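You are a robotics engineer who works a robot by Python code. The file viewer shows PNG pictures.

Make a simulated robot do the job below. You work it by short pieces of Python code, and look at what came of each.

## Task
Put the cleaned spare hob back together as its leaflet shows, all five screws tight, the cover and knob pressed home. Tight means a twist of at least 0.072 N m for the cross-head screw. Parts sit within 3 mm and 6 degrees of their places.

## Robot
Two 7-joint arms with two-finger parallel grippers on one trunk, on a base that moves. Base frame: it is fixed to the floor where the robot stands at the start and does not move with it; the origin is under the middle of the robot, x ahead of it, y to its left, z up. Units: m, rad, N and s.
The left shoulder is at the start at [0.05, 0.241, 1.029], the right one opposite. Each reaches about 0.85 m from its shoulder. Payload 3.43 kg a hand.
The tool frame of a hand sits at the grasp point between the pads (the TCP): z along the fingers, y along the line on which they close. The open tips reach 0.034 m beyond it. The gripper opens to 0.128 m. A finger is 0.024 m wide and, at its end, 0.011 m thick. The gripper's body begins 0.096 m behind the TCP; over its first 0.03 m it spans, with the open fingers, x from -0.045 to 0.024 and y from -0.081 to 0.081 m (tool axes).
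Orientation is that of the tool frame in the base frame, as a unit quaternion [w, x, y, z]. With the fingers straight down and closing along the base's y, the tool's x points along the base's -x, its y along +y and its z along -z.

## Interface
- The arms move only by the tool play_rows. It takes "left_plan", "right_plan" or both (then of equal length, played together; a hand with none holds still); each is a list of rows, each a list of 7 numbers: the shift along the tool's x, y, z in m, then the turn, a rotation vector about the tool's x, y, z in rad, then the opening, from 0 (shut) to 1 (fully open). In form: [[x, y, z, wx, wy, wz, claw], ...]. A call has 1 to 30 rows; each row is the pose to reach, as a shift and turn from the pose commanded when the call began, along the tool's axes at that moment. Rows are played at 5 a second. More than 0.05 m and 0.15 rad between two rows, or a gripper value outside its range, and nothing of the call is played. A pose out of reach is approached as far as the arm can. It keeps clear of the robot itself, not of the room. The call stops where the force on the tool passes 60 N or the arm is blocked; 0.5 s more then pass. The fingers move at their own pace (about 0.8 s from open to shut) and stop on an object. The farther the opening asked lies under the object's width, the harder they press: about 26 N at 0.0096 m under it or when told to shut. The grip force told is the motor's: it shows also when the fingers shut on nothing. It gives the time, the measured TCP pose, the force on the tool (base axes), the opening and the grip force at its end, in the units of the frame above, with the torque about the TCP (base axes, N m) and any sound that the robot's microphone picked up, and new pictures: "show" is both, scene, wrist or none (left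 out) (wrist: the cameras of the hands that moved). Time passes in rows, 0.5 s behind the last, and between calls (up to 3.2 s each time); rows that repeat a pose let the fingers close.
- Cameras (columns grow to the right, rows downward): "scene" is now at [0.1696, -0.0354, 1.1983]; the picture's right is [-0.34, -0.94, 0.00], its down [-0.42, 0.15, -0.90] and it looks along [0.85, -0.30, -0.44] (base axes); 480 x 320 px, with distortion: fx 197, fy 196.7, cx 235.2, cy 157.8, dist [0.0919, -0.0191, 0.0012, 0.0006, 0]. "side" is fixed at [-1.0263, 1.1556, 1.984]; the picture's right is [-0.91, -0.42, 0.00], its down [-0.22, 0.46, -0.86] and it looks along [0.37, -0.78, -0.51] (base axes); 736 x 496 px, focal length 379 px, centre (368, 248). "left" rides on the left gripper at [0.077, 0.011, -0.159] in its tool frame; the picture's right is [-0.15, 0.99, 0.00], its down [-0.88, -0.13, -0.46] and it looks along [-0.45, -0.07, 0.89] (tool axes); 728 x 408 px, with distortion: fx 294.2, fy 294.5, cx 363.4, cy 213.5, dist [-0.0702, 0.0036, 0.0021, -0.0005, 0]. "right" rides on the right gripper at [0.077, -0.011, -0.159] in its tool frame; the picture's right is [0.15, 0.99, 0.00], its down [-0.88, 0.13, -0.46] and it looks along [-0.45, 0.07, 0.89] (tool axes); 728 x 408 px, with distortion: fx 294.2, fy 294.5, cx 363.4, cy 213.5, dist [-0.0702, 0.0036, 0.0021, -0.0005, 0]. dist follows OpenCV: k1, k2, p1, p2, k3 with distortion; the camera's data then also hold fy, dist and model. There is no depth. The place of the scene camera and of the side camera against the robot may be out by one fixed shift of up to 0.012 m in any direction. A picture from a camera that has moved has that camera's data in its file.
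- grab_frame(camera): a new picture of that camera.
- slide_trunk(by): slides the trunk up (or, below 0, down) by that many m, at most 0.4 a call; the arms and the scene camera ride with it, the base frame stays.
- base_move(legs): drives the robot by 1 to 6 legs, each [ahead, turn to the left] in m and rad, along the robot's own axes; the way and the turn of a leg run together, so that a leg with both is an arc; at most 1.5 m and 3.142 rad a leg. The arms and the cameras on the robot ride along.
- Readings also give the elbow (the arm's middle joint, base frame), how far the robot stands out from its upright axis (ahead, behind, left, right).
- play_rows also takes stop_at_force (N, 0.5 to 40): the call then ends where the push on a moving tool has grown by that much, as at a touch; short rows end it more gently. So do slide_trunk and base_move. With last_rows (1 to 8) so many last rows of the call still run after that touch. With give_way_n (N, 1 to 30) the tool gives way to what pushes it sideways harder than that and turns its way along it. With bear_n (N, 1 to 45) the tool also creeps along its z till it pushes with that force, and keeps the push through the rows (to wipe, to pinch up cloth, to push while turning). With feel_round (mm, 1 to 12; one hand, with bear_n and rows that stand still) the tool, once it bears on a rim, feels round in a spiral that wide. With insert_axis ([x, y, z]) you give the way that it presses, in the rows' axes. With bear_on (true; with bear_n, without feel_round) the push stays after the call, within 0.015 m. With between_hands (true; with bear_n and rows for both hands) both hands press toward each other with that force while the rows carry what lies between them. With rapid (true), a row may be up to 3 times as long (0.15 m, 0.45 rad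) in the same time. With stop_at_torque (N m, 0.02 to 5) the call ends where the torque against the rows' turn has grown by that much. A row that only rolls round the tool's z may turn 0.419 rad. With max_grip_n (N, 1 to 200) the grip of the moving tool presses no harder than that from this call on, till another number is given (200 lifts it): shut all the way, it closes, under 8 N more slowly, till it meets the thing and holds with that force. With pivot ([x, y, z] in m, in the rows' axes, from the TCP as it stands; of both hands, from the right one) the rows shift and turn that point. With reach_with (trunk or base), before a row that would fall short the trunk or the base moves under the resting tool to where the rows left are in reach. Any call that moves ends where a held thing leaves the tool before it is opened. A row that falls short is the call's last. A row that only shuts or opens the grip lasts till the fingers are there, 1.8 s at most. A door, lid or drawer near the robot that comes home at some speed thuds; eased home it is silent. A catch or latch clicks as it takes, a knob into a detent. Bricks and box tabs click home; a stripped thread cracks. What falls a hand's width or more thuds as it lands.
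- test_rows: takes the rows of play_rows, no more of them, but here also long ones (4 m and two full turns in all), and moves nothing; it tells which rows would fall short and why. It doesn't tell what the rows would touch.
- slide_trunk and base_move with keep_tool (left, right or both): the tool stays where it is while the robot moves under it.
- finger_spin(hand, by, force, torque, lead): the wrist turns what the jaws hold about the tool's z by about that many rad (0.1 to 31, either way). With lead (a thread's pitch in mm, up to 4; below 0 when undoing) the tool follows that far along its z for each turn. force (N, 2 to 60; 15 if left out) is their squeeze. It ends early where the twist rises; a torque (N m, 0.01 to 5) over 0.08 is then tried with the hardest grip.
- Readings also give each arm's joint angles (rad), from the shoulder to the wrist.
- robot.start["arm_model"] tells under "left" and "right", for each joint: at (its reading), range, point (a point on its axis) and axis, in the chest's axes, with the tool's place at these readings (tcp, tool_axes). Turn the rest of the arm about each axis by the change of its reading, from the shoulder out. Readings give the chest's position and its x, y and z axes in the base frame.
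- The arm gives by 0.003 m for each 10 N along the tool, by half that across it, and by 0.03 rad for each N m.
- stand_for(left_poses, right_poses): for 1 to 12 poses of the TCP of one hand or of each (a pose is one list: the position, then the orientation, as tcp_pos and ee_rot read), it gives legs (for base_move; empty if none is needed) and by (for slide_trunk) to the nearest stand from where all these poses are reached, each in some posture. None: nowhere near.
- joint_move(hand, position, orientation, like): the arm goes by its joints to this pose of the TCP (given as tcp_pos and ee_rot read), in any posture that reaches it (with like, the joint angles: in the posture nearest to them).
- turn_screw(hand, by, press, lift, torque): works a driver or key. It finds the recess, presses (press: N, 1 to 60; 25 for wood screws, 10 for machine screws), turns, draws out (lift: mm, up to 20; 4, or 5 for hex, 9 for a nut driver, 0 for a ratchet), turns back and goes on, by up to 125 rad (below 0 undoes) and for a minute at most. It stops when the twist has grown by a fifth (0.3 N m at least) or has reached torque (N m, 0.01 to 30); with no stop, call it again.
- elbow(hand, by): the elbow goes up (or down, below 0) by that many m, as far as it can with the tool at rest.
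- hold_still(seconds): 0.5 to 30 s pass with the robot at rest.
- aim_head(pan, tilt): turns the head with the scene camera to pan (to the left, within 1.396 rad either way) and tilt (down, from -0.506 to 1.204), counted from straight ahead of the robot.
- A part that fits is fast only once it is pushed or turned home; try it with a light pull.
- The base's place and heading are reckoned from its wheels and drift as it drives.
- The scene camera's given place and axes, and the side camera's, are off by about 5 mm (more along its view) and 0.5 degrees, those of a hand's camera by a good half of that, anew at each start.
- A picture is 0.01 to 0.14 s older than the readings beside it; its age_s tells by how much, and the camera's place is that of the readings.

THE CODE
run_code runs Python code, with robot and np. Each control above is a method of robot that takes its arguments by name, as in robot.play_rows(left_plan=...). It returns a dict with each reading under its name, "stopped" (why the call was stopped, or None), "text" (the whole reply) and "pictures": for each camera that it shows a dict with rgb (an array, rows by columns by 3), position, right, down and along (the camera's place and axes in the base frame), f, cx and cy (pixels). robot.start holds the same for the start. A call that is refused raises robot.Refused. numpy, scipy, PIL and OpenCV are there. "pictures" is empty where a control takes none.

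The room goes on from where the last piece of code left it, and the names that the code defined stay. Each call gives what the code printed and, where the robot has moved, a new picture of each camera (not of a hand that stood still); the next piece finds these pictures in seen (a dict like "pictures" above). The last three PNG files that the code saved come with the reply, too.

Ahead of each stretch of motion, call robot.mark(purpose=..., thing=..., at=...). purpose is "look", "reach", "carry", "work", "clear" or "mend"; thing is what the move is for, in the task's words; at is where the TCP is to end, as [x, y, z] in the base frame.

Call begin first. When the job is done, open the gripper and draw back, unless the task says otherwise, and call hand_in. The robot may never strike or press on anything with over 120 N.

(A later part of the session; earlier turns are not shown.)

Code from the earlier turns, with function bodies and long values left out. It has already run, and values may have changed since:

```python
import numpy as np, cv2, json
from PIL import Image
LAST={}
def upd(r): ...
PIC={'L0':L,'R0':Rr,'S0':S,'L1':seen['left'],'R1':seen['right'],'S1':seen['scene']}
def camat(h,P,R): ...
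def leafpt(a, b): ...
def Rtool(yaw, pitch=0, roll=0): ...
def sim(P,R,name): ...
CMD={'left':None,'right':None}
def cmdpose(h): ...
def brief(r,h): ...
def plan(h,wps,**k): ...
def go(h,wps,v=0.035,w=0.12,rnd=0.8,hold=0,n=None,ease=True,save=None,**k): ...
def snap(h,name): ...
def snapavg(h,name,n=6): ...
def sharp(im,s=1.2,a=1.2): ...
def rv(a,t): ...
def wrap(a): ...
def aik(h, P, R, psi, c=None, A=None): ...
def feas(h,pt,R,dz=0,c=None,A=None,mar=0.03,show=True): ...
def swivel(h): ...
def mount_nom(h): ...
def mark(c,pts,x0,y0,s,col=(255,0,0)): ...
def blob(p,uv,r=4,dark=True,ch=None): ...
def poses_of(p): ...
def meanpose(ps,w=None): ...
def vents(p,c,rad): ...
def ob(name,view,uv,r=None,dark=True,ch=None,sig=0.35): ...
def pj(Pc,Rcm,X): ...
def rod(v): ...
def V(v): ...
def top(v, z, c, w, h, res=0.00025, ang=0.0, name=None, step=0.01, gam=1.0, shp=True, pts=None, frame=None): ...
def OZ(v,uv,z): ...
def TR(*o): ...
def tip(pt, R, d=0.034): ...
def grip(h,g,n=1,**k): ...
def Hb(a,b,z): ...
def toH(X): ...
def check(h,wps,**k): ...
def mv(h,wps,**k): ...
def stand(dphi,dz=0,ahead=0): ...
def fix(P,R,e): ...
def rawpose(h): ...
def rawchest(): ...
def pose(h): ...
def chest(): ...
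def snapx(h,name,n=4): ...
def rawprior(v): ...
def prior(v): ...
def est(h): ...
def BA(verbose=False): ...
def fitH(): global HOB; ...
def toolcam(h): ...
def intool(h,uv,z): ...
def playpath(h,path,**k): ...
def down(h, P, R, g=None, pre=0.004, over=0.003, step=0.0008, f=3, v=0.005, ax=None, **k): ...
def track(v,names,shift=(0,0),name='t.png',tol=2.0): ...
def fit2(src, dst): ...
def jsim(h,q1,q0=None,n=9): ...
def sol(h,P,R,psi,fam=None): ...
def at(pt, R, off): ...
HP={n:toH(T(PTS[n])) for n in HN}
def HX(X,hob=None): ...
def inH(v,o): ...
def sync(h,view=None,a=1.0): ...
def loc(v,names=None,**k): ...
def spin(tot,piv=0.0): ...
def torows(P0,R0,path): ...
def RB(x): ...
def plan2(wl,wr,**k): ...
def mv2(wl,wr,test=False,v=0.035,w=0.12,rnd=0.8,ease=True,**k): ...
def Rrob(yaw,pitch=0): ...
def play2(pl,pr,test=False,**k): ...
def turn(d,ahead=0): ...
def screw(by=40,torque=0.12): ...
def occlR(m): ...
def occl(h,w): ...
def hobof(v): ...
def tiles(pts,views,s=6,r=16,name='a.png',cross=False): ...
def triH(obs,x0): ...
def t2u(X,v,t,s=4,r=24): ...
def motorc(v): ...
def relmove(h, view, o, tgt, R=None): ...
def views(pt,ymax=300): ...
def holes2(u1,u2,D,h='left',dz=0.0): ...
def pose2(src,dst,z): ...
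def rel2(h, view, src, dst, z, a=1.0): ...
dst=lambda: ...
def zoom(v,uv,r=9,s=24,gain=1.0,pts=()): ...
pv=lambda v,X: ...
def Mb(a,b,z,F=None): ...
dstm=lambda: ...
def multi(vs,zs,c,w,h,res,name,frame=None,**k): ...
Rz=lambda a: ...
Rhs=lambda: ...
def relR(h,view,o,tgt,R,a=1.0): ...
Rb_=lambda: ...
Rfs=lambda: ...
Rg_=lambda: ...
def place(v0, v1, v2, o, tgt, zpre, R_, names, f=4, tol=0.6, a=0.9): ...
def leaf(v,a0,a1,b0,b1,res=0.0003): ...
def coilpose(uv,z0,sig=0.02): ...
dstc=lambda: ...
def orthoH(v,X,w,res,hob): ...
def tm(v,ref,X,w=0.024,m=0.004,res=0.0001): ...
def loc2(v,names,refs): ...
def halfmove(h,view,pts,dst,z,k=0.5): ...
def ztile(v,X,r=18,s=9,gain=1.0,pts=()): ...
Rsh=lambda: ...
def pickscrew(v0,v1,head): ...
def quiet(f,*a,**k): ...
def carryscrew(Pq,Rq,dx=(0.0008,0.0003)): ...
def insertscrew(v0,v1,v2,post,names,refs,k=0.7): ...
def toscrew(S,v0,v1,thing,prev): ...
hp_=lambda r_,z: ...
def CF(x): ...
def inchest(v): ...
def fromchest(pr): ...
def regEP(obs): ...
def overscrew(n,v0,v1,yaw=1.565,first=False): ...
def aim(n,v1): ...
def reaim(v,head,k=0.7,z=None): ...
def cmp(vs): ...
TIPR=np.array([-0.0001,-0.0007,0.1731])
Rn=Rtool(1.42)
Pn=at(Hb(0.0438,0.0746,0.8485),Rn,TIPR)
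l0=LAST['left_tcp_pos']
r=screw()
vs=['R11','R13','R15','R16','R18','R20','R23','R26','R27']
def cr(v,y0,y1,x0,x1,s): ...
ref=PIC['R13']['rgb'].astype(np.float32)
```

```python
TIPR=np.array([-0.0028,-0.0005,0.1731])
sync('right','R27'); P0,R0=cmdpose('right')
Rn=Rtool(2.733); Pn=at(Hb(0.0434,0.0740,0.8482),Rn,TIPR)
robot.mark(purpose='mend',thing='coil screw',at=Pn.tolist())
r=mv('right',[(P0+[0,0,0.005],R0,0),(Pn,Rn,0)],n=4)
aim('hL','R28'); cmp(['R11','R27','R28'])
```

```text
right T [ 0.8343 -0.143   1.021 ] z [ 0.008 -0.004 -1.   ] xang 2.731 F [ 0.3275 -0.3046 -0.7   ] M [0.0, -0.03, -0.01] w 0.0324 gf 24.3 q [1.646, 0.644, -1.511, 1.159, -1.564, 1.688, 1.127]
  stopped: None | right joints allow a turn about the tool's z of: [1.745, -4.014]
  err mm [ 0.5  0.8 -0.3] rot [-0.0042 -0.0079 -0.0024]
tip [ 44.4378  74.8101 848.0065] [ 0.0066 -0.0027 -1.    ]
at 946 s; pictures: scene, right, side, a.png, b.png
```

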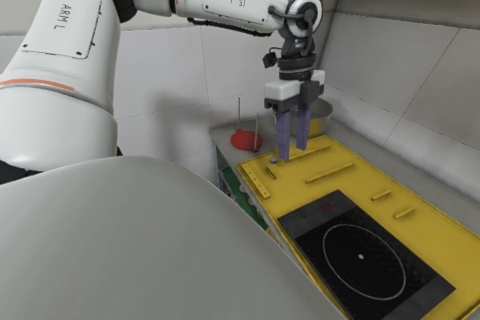

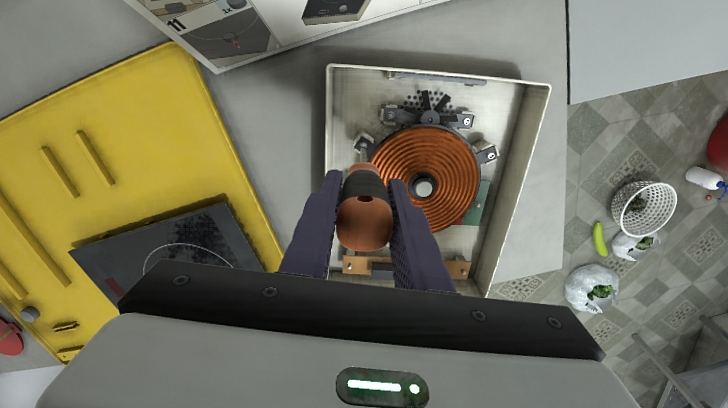

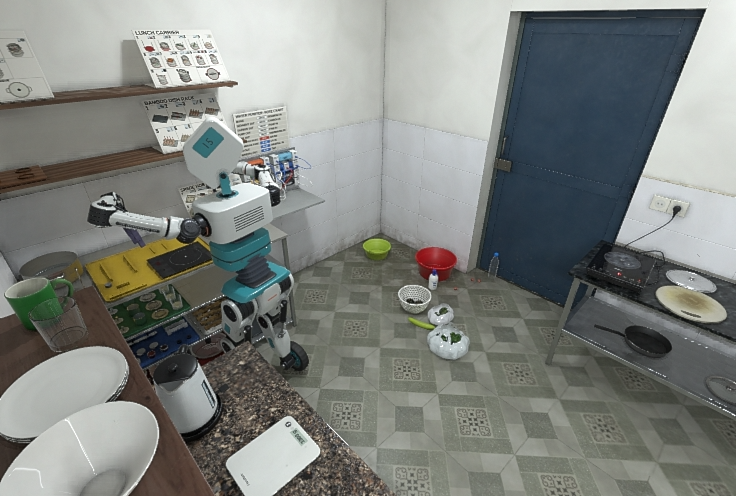

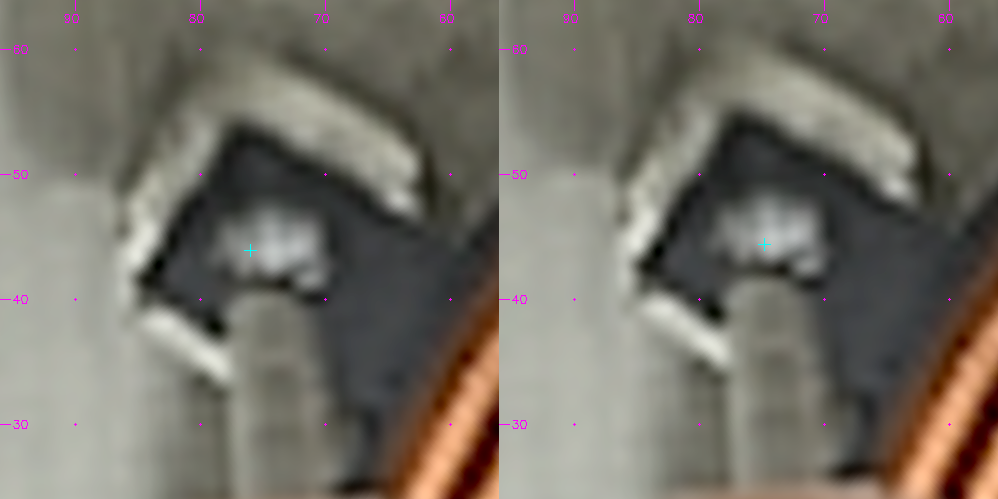

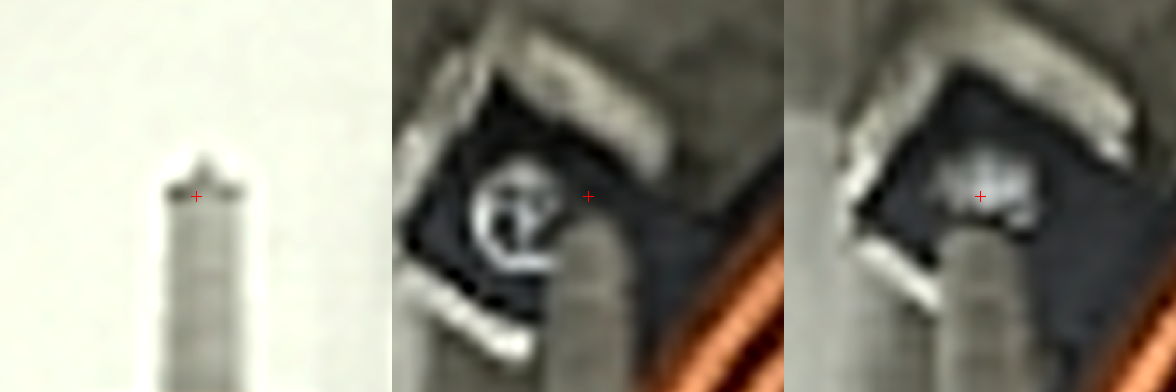

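```python
robot.mark(purpose='work',thing='coil screw',at=pose('right')[0].tolist())
r=screw(); print(r['chest position'])
def pivot(v):
    ref=cv2.cvtColor(PIC['R13']['rgb'].astype(np.float32),cv2.COLOR_RGB2GRAY); b=cv2.cvtColor(PIC[v]['rgb'].astype(np.float32),cv2.COLOR_RGB2GRAY); out=[]
    up=lambda x:cv2.resize(x,None,fx=8,fy=8,interpolation=cv2.INTER_CUBIC)
    for (y0,y1,x0,x1) in [(164,180,352,376),(190,208,352,380)]:
        c=cv2.matchTemplate(up(b[y0-4:y1+4,x0-4:x1+4]),up(ref[y0:y1,x0:x1]),cv2.TM_CCOEFF_NORMED); _,s,_,(x,y)=cv2.minMaxLoc(c); out.append((x/8-4,y/8-4,round(s,2)))
    print(v,out,'tip x mm ~',round(-2.8*(out[0][1]-out[1][1])/2.0,1))
aim('hL','R29'); pivot('R29'); cmp(['R27','R28','R29'])
```

```text
right T [ 0.8318 -0.1412  1.0153] z [ 0.001  0.018 -1.   ] xang -1.350 F [-0.4097 -0.0465 -0.2   ] M [-0.02, -0.02, -0.02] w 0.0323 gf 24.9 q [1.55, 0.648, -1.354, 1.171, -1.653, 1.742, -1.077]
  stopped: the twist has grown | turned: 5.55 / stopped: the twist has grown
  dt 52.3 tip [ 43.2712  74.198  842.2528]
[0.2027, -0.0572, 1.1992]
tip [ 43.2712  74.198  842.2528] [-0.0001  0.0168 -0.9999]
R29 [(0.25, 1.375, 0.93), (0.5, -0.5, 0.85)] tip x mm ~ -2.6
at 999 s; pictures: scene, right, side, a.png, b.png
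```

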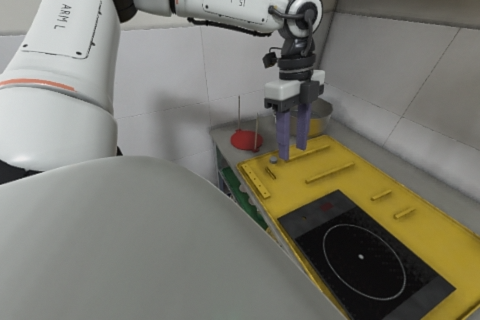

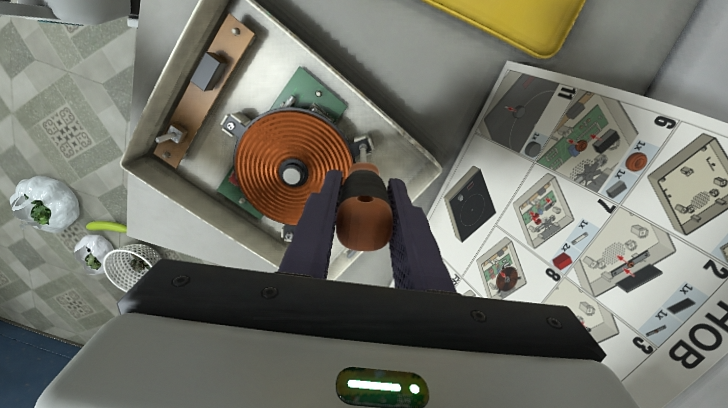

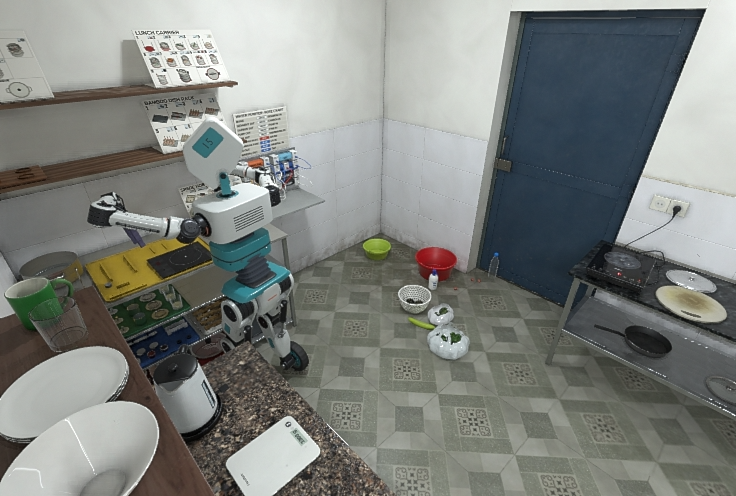

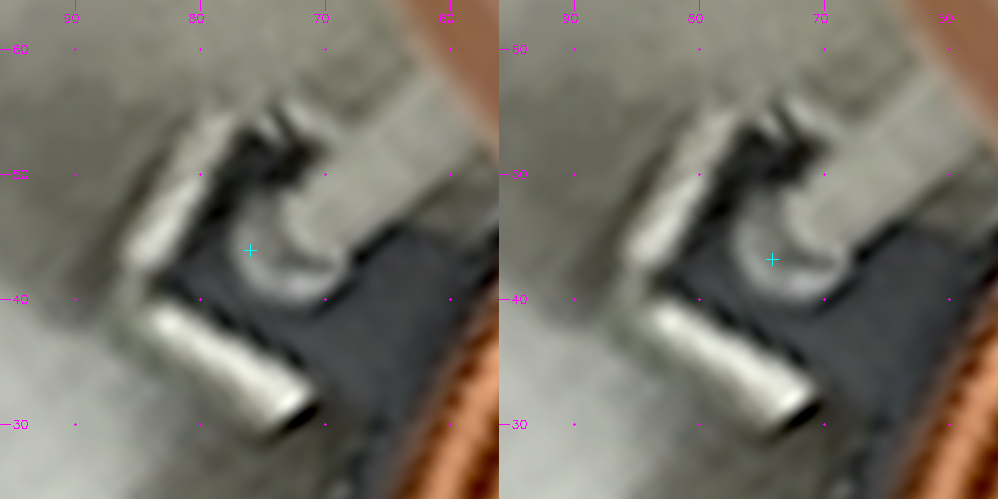

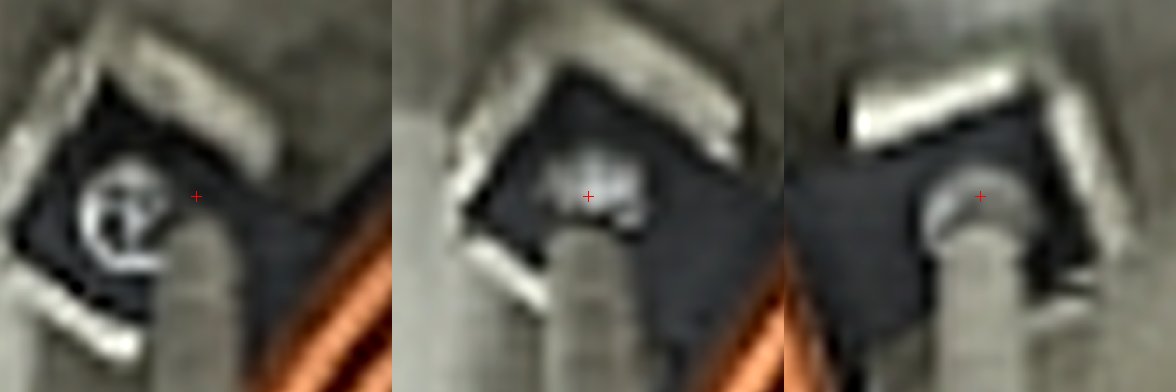

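```python
multi(['R19','R26','R27','R28','R29'],[0.8435],HP['hR'],0.03,0.03,0.0001,'a.png',frame='H',pts=[HP['hR']],gam=0.8)
multi(['R19','R26','R27','R28','R29'],[0.841],HP['hF'],0.03,0.03,0.0001,'b.png',frame='H',pts=[HP['hF']],gam=0.8)
```

```text
at 999 s; pictures: a.png, b.png
```

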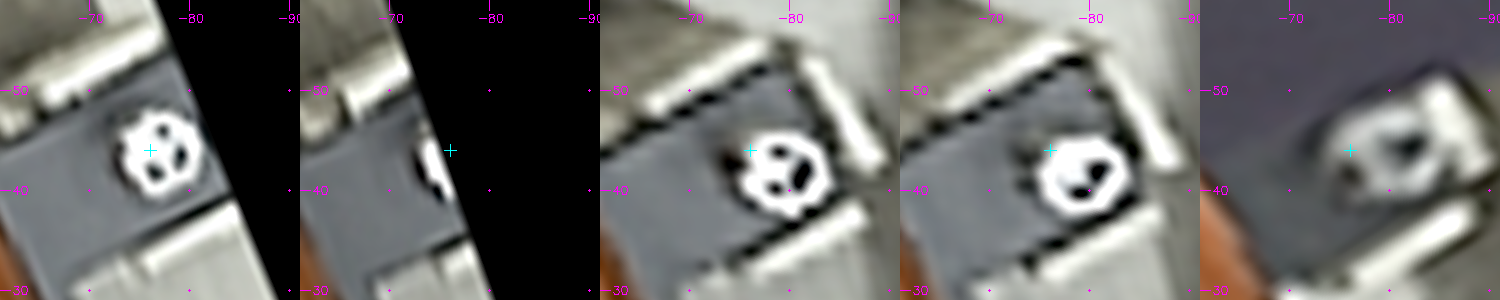

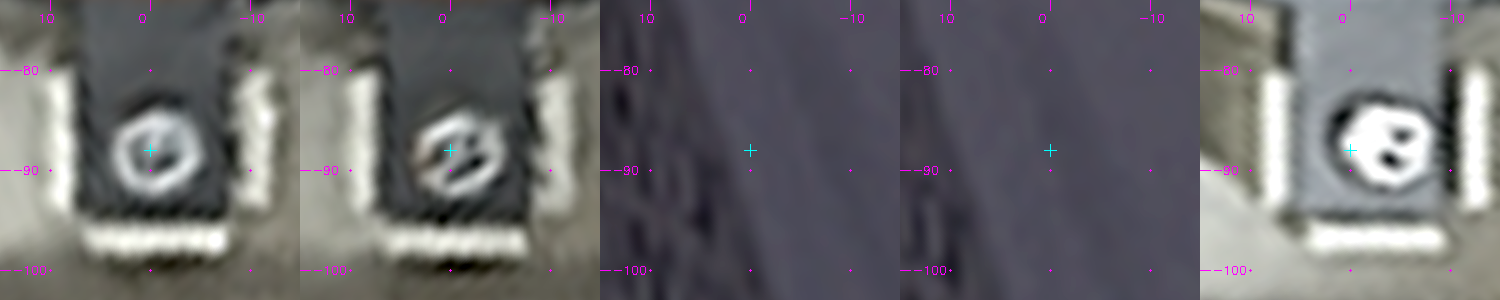

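```python
TIPR=np.array([-0.0027,-0.0003,0.1731])
HP['hR']=np.array([0.0432,-0.0786,0.8435])
overscrew('hR','R29','R30',yaw=-1.45); cmp(['R28','R29','R30']); print(LAST['chest position'])
```

```text
right T [ 0.7856 -0.2835  1.0223] z [-0.004 -0.002 -1.   ] xang -1.443 F [-1.6387 -0.186   0.3   ] M [0.01, 0.04, 0.02] w 0.0323 gf 24.8 q [1.525, 1.044, -1.318, 1.426, -1.625, 1.784, -1.124]
  stopped: None | right joints allow a turn about the tool's z of: [4.014, -1.745]
  err mm [ 2.4  0.7 -0.3] rot [-0.0024  0.0038  0.0067]
tip [ 43.7973 -78.7023 849.1344] [-0.0044 -0.0019 -1.    ]
[0.2027, -0.0575, 1.1994]
at 1001 s; pictures: scene, right, side, a.png, b.png
```

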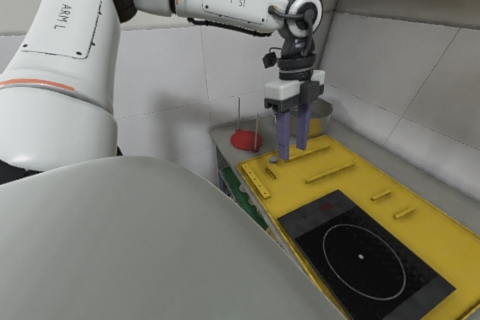

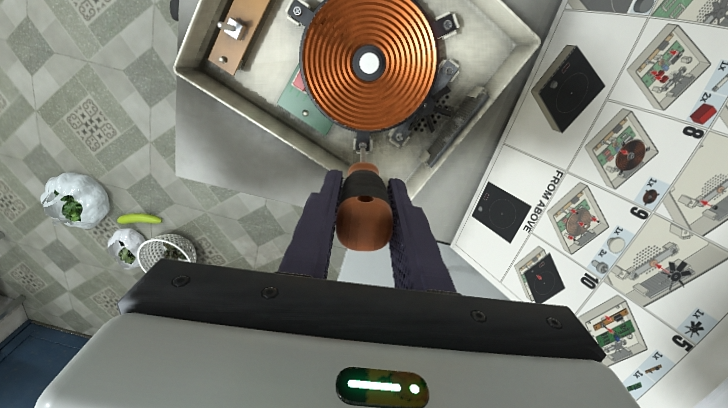

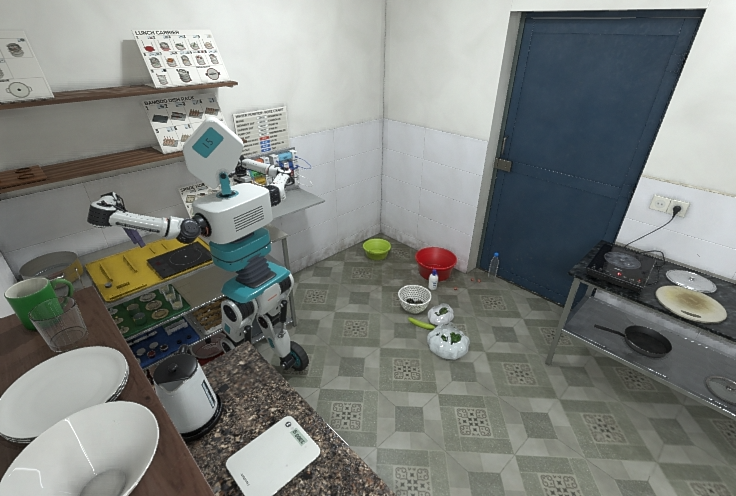

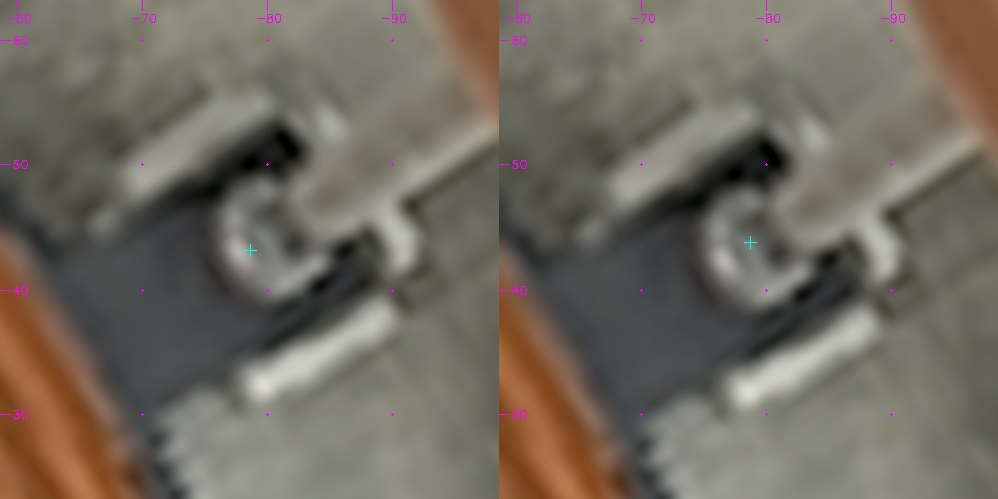

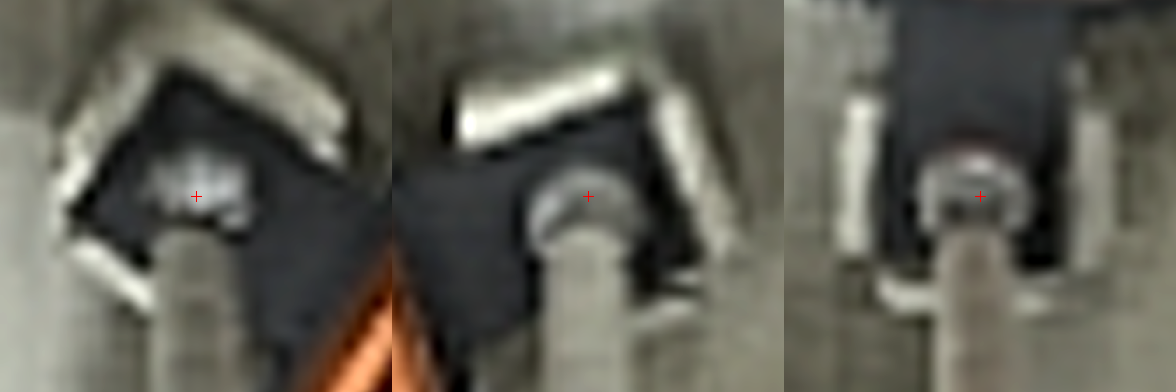

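```python
reaim('R30',(0.0443,-0.0803),k=0.8,z=0.8483)
aim('hR','R31'); cmp(['R28','R30','R31'])
```

```text
right T [ 0.7842 -0.2821  1.0219] z [-0.004 -0.002 -1.   ] xang -1.443 F [-0.4097 -0.0465  0.2   ] M [0.03, -0.04, -0.02] w 0.0323 gf 24.2 q [1.522, 1.047, -1.318, 1.428, -1.625, 1.778, -1.126]
  stopped: None | right joints allow a turn about the tool's z of: [4.014, -1.745]
tip [ 43.2926 -78.1436 848.3212] [-0.0035 -0.0009 -1.    ]
at 1002 s; pictures: scene, side, a.png, b.png
```

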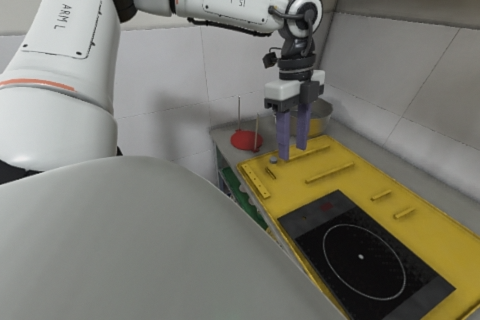

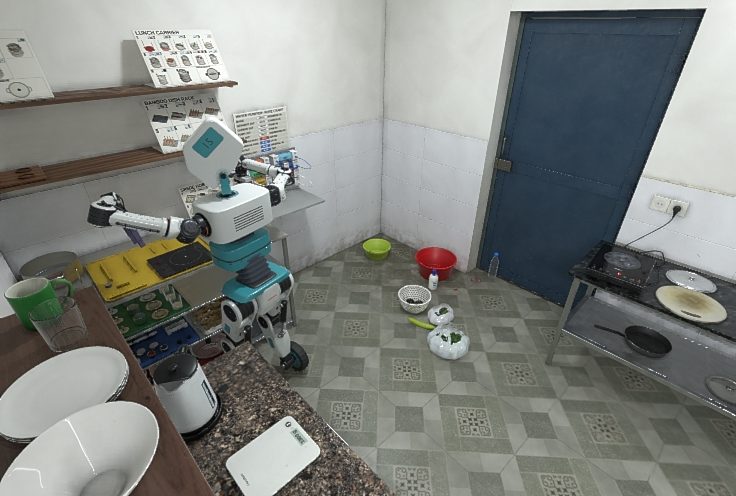

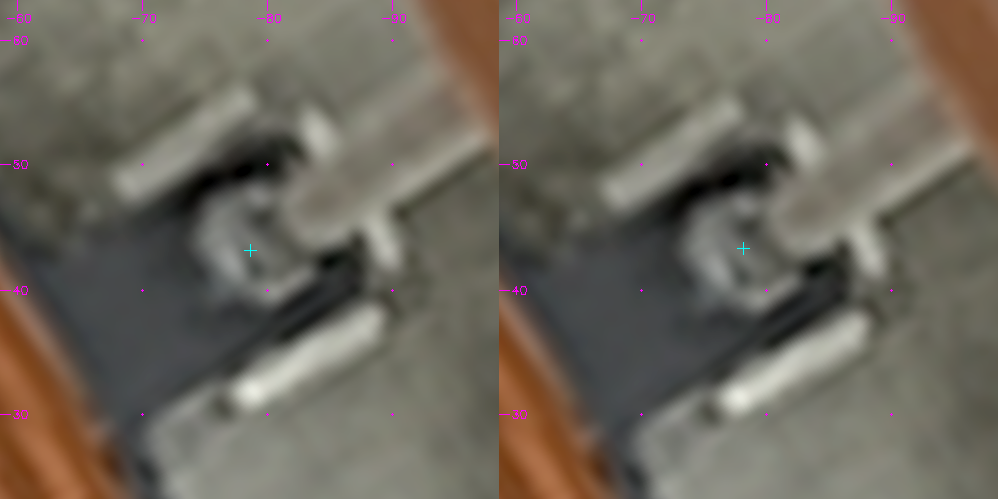

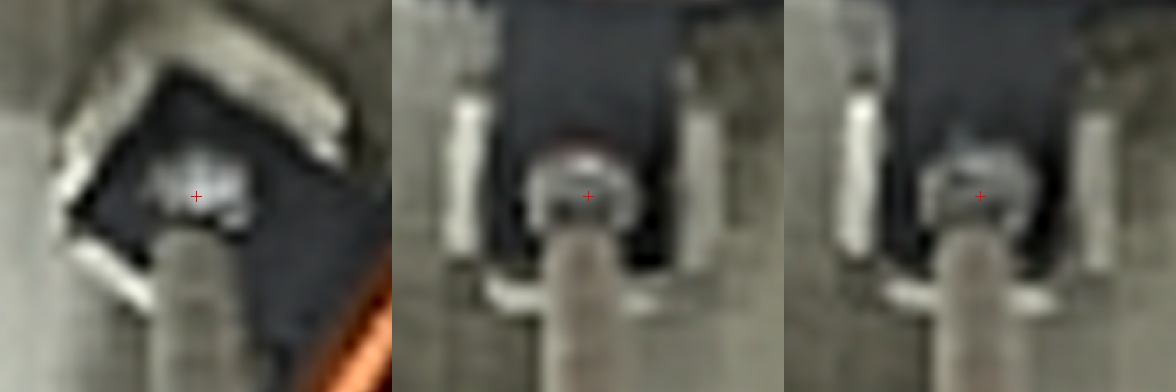

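```python
robot.mark(purpose='work',thing='coil screw',at=pose('right')[0].tolist())
r=screw(); print(r['chest position'])
aim('hR','R32'); pivot('R32'); cmp(['R28','R31','R32'])
```

```text
right T [ 0.7827 -0.2883  1.0224] z [-0.01  -0.023 -1.   ] xang 1.363 F [ 0.   0.  -0.4] M [0.01, -0.01, 0.01] w 0.0323 gf 24.3 q [1.297, 0.988, -0.974, 1.426, -1.798, 1.929, 2.328]
  stopped: None | turned: 8.255
  dt 55.5 tip [ 42.7671 -81.3955 849.363 ]
[0.2032, -0.0572, 1.202]
tip [ 42.7671 -81.3955 849.363 ] [-0.0105 -0.023  -0.9997]
R32 [(0.125, 1.375, 0.93), (0.75, -0.5, 0.89)] tip x mm ~ -2.6
at 1058 s; pictures: scene, right, side, a.png, b.png
```

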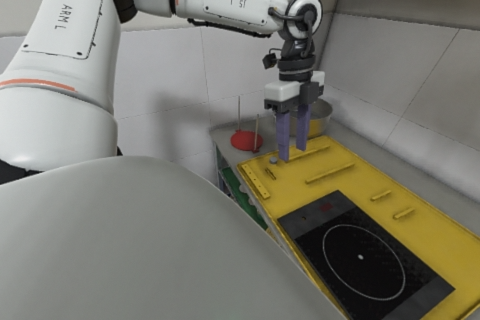

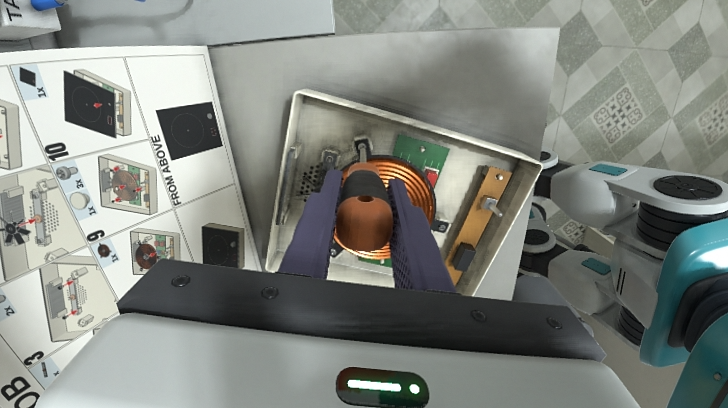

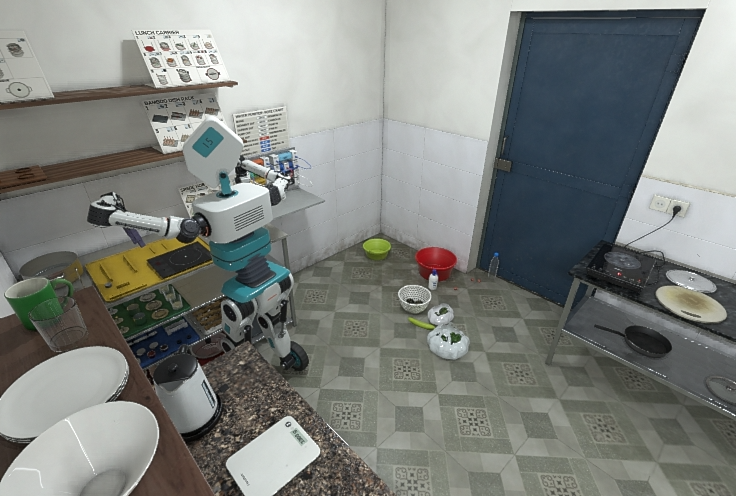

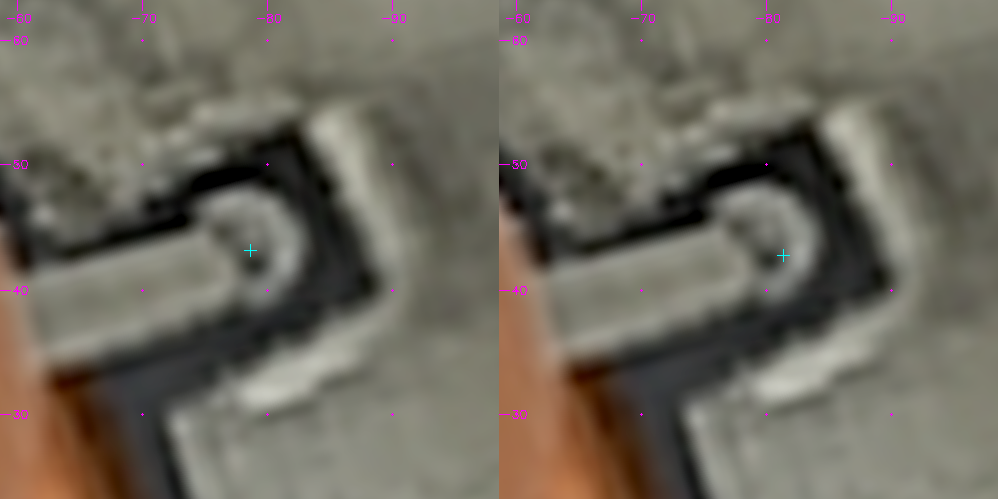

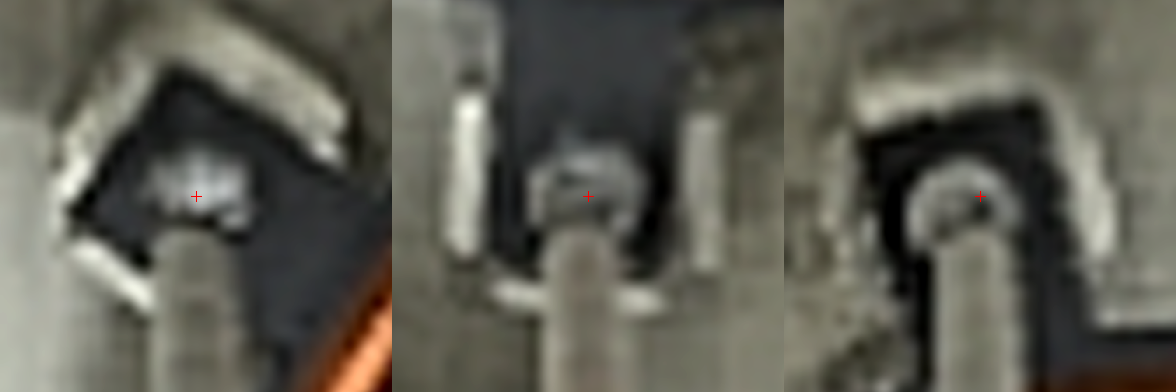

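```python
r=upd(robot.elbow(hand='right',by=0.08)); brief(r,'right'); CMD['right']=None
TIPR=np.array([-0.0027,-0.0006,0.1731])
snapx('right','R33'); sync('right','R33')
Rn=Rtool(1.363); Pn=at(Hb(0.0434,-0.0786,0.848),Rn,TIPR)
r=mv('right',[(Pn,Rn,0)],n=3)
aim('hR','R34'); cmp(['R28','R32','R34'])
```

```text
right T [ 0.7835 -0.2871  1.0229] z [-0.008 -0.022 -1.   ] xang 1.363 F [ 0.0822  0.3511 -0.6   ] M [0.04, -0.01, 0.02] w 0.0323 gf 24.0 q [1.82, 1.047, -1.761, 1.429, -1.466, 1.632, 2.347]
right T [ 0.7806 -0.2908  1.0195] z [-0.003 -0.003 -1.   ] xang 1.366 F [ 0.035  -0.0937 -0.3   ] M [-0.01, 0.04, 0.04] w 0.0323 gf 23.9 q [1.81, 1.073, -1.752, 1.445, -1.463, 1.616, 2.34]
  stopped: None | right joints allow a turn about the tool's z of: [0.698, -5.236]
  err mm [-1.6 -1.3 -1.6] rot [-0.003   0.0026  0.0027]
tip [ 42.9316 -79.6166 846.3135] [-0.0009 -0.0011 -1.    ]
at 1060 s; pictures: scene, side, a.png, b.png
```

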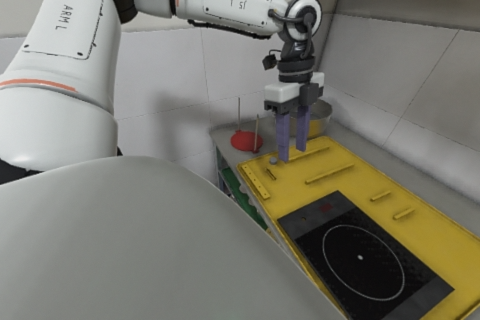

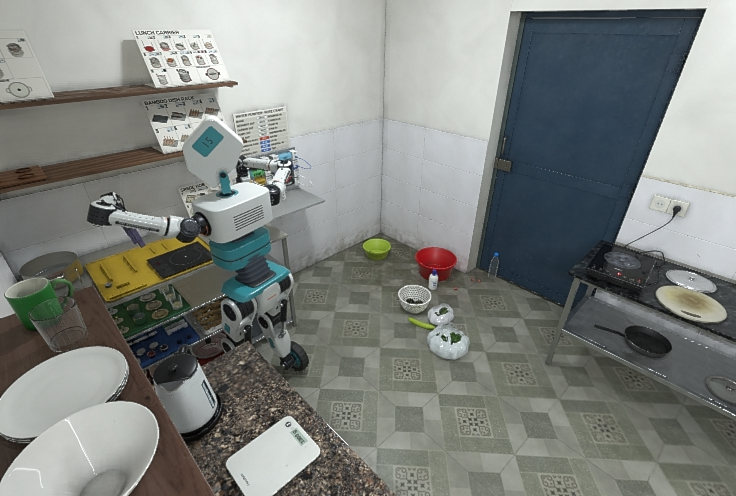

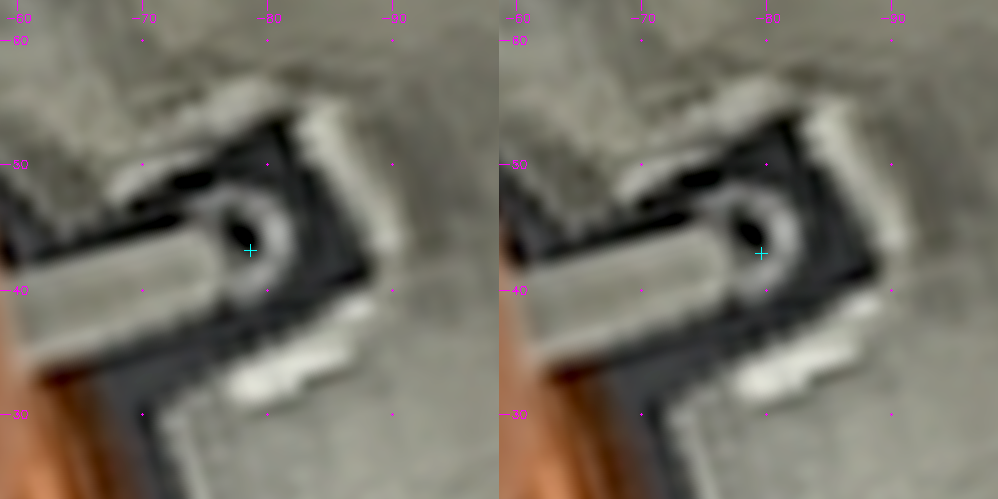

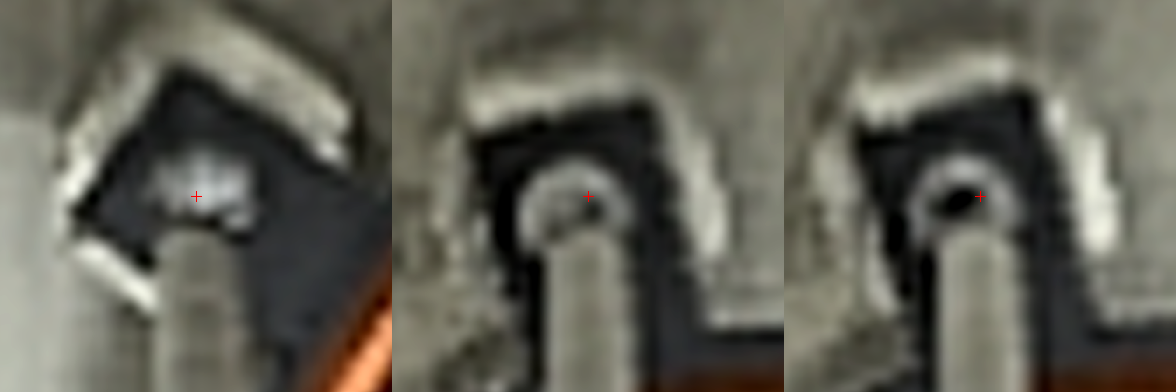

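```python
reaim('R34',(0.0438,-0.0775),k=0.75,z=0.8475)
aim('hR','R35'); cmp(['R28','R34','R35'])
```

```text
right T [ 0.7829 -0.2898  1.0204] z [-0.003 -0.003 -1.   ] xang 1.366 F [-1.5686 -0.3733 -0.7   ] M [0.03, 0.01, -0.01] w 0.0323 gf 24.3 q [1.81, 1.065, -1.751, 1.436, -1.461, 1.62, 2.339]
  stopped: None | right joints allow a turn about the tool's z of: [0.698, -5.236]
tip [ 44.314  -78.6286 847.233 ] [-0.0021 -0.0021 -1.    ]
at 1061 s; pictures: scene, side, a.png, b.png
```

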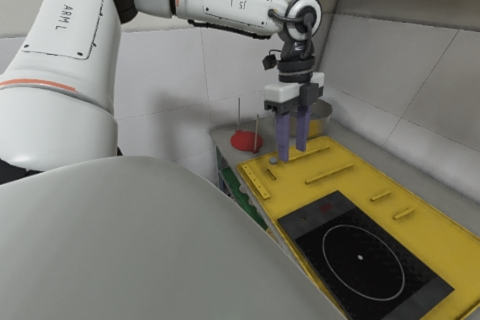

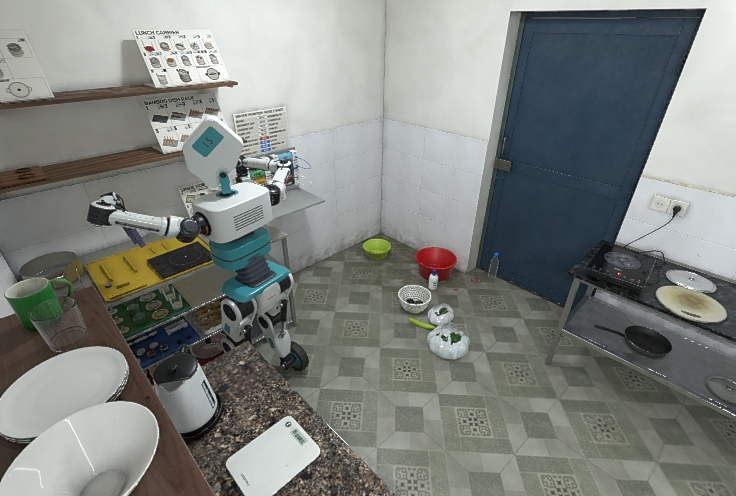

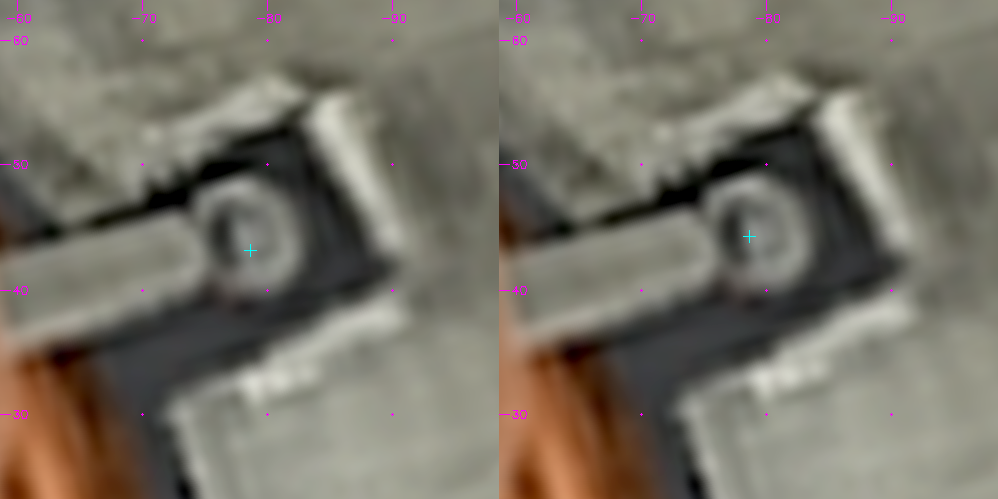

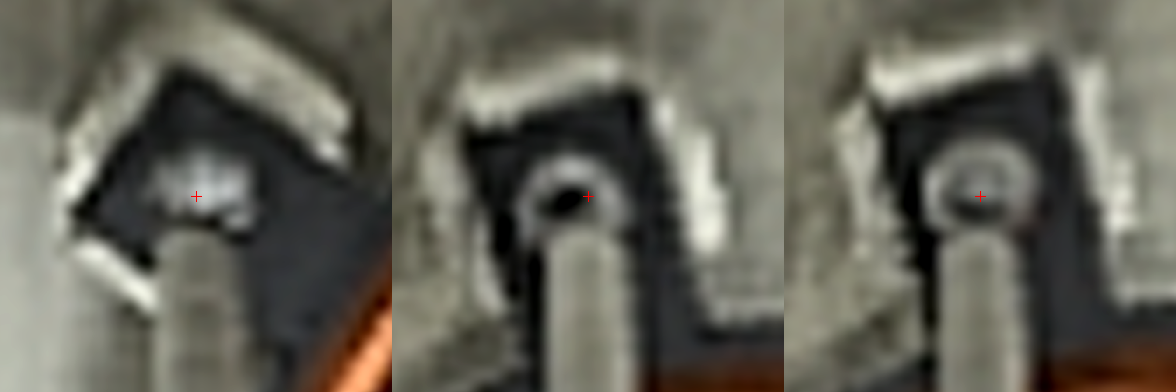

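```python
r=screw(); print(r['chest position'])
aim('hR','R36'); pivot('R36'); cmp(['R28','R35','R36'])
```

```text
right T [ 0.7836 -0.2865  1.0197] z [-0.005 -0.026 -1.   ] xang 1.614 F [ 0.3632  0.4562 -1.7   ] M [-0.01, 0.0, 0.0] w 0.032 gf 23.7 q [1.417, 1.031, -1.178, 1.442, -1.707, 1.833, 2.1]
  stopped: None | turned: 11.135
  dt 52.2 tip [ 43.646  -80.5061 847.1771]
[0.2031, -0.0567, 1.2044]
tip [ 43.646  -80.5061 847.1771] [-0.0031 -0.0265 -0.9996]
R36 [(0.5, 1.875, 0.93), (1.0, -0.5, 0.89)] tip x mm ~ -3.3
at 1113 s; pictures: scene, right, side, a.png, b.png
```

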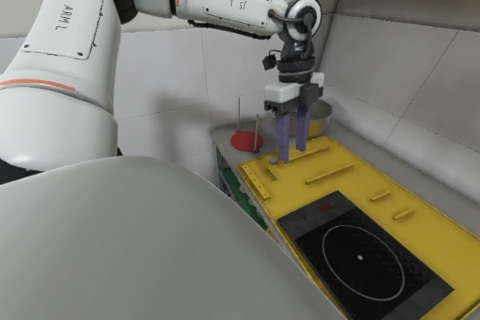

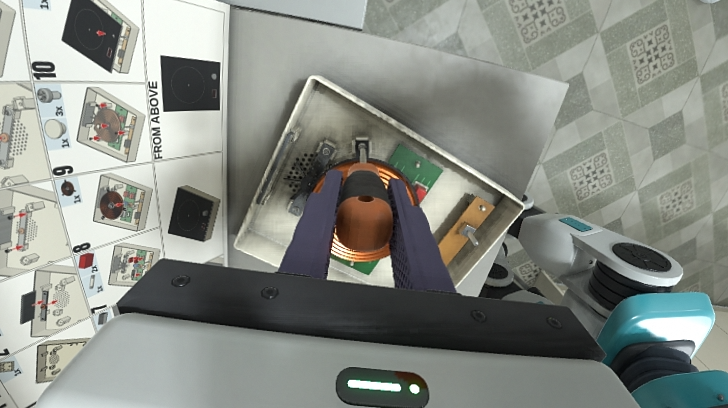

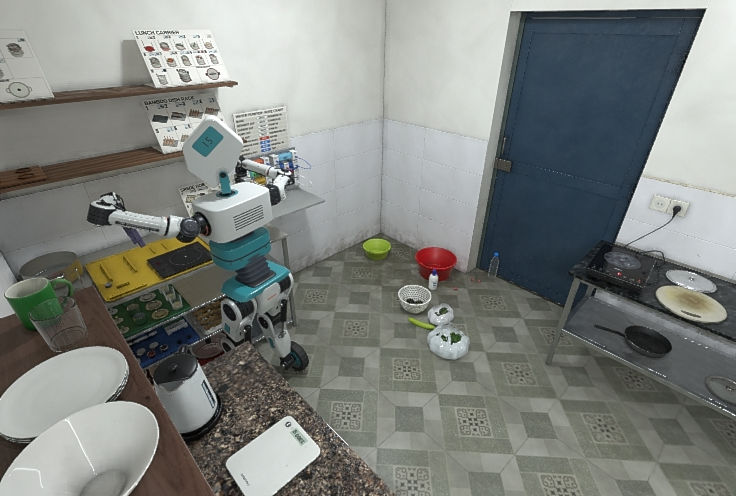

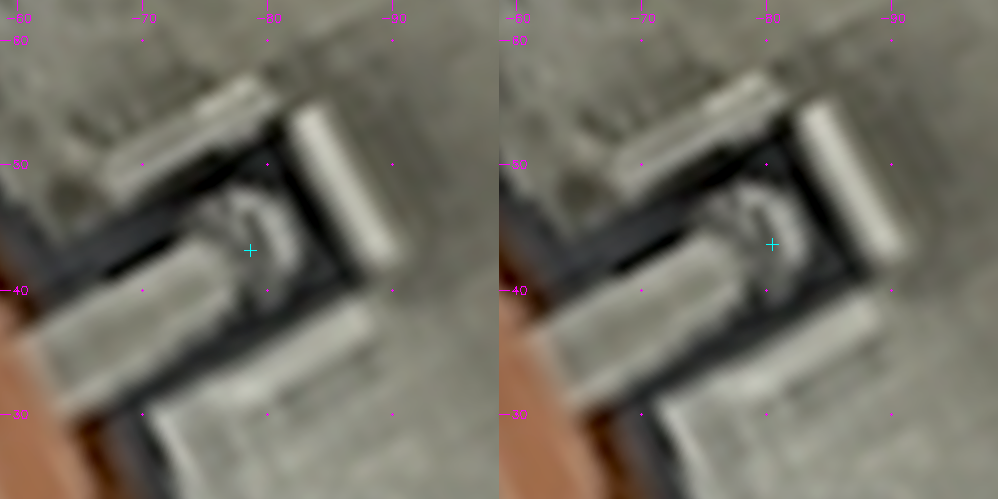

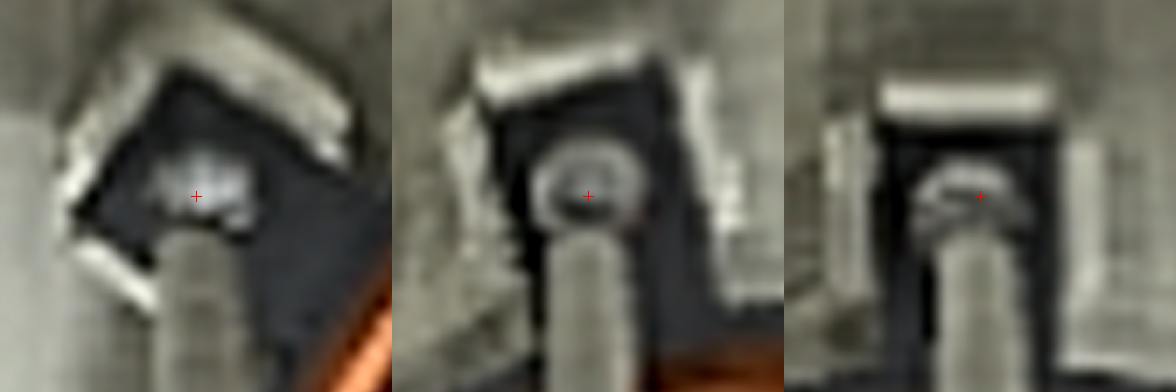

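```python
TIPR=np.array([-0.0031,-0.0005,0.1731])
sync('right','R36')
Rn=Rtool(1.614); Pn=at(Hb(0.0438,-0.0772,0.8475),Rn,TIPR)
r=mv('right',[(Pn,Rn,0)],n=3)
aim('hR','R37'); cmp(['R35','R36','R37'])
```

```text
right T [ 0.7852 -0.2878  1.0211] z [ 0.001 -0.003 -1.   ] xang 1.617 F [ 0.655  -0.6091 -0.6   ] M [0.02, 0.02, 0.01] w 0.032 gf 24.4 q [1.412, 1.04, -1.169, 1.431, -1.691, 1.82, 2.084]
  stopped: None | right joints allow a turn about the tool's z of: [0.873, -5.061]
  err mm [1.3 1.2 0.5] rot [-0.0028 -0.0006  0.0027]
tip [ 44.5801 -76.8744 848.0238] [ 0.0003 -0.0014 -1.    ]
at 1114 s; pictures: scene, side, a.png, b.png
```

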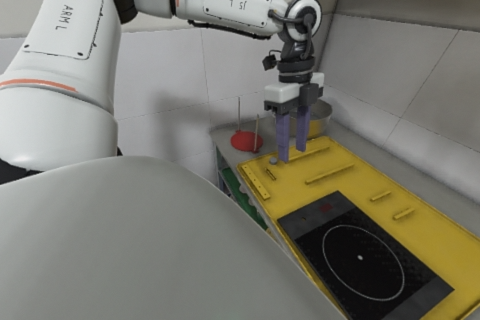

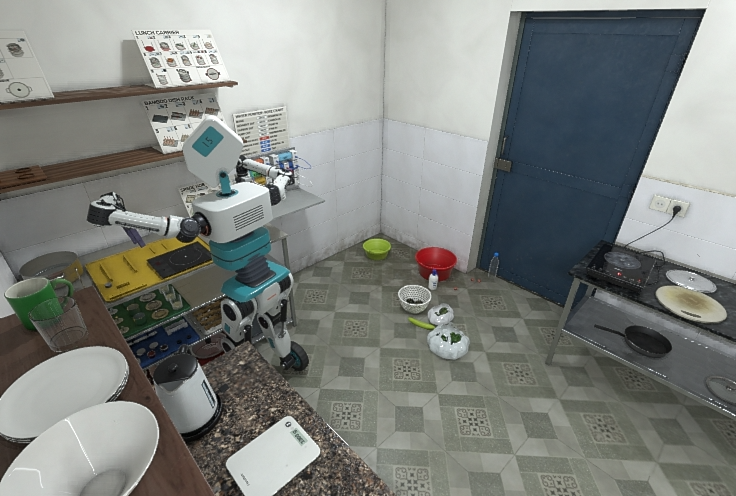

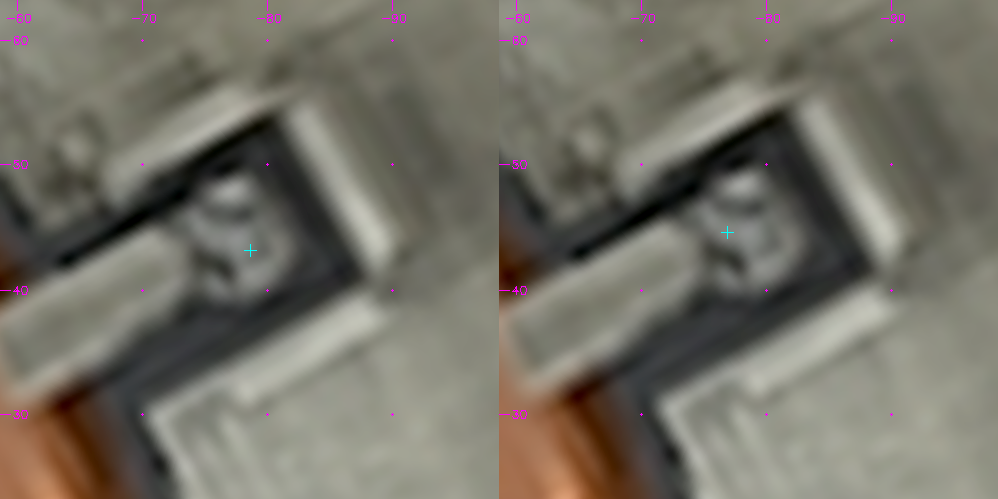

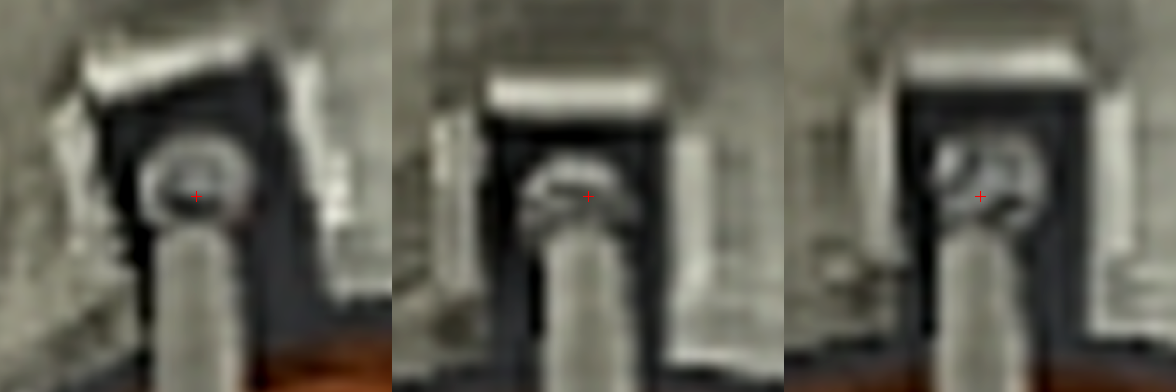

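```python
r=screw(); print(r['chest position'])
aim('hR','R38'); pivot('R38'); cmp(['R35','R37','R38'])
```

```text
right T [ 0.7828 -0.2848  1.0152] z [ 0.031 -0.018 -0.999] xang 2.876 F [ 0.3861 -0.1759  1.    ] M [-0.01, -0.02, 0.01] w 0.032 gf 24.0 q [1.401, 1.052, -1.171, 1.482, -1.714, 1.799, 0.857]
  stopped: the twist has grown | turned: 1.71 / stopped: the twist has grown
  dt 16.9 tip [ 44.6468 -78.2415 842.3754]
[0.203, -0.0569, 1.2023]
tip [ 44.6468 -78.2415 842.3754] [ 0.0304 -0.0191 -0.9994]
R38 [(0.125, 1.875, 0.95), (1.125, -0.625, 0.84)] tip x mm ~ -3.5
at 1131 s; pictures: scene, right, side, a.png, b.png
```

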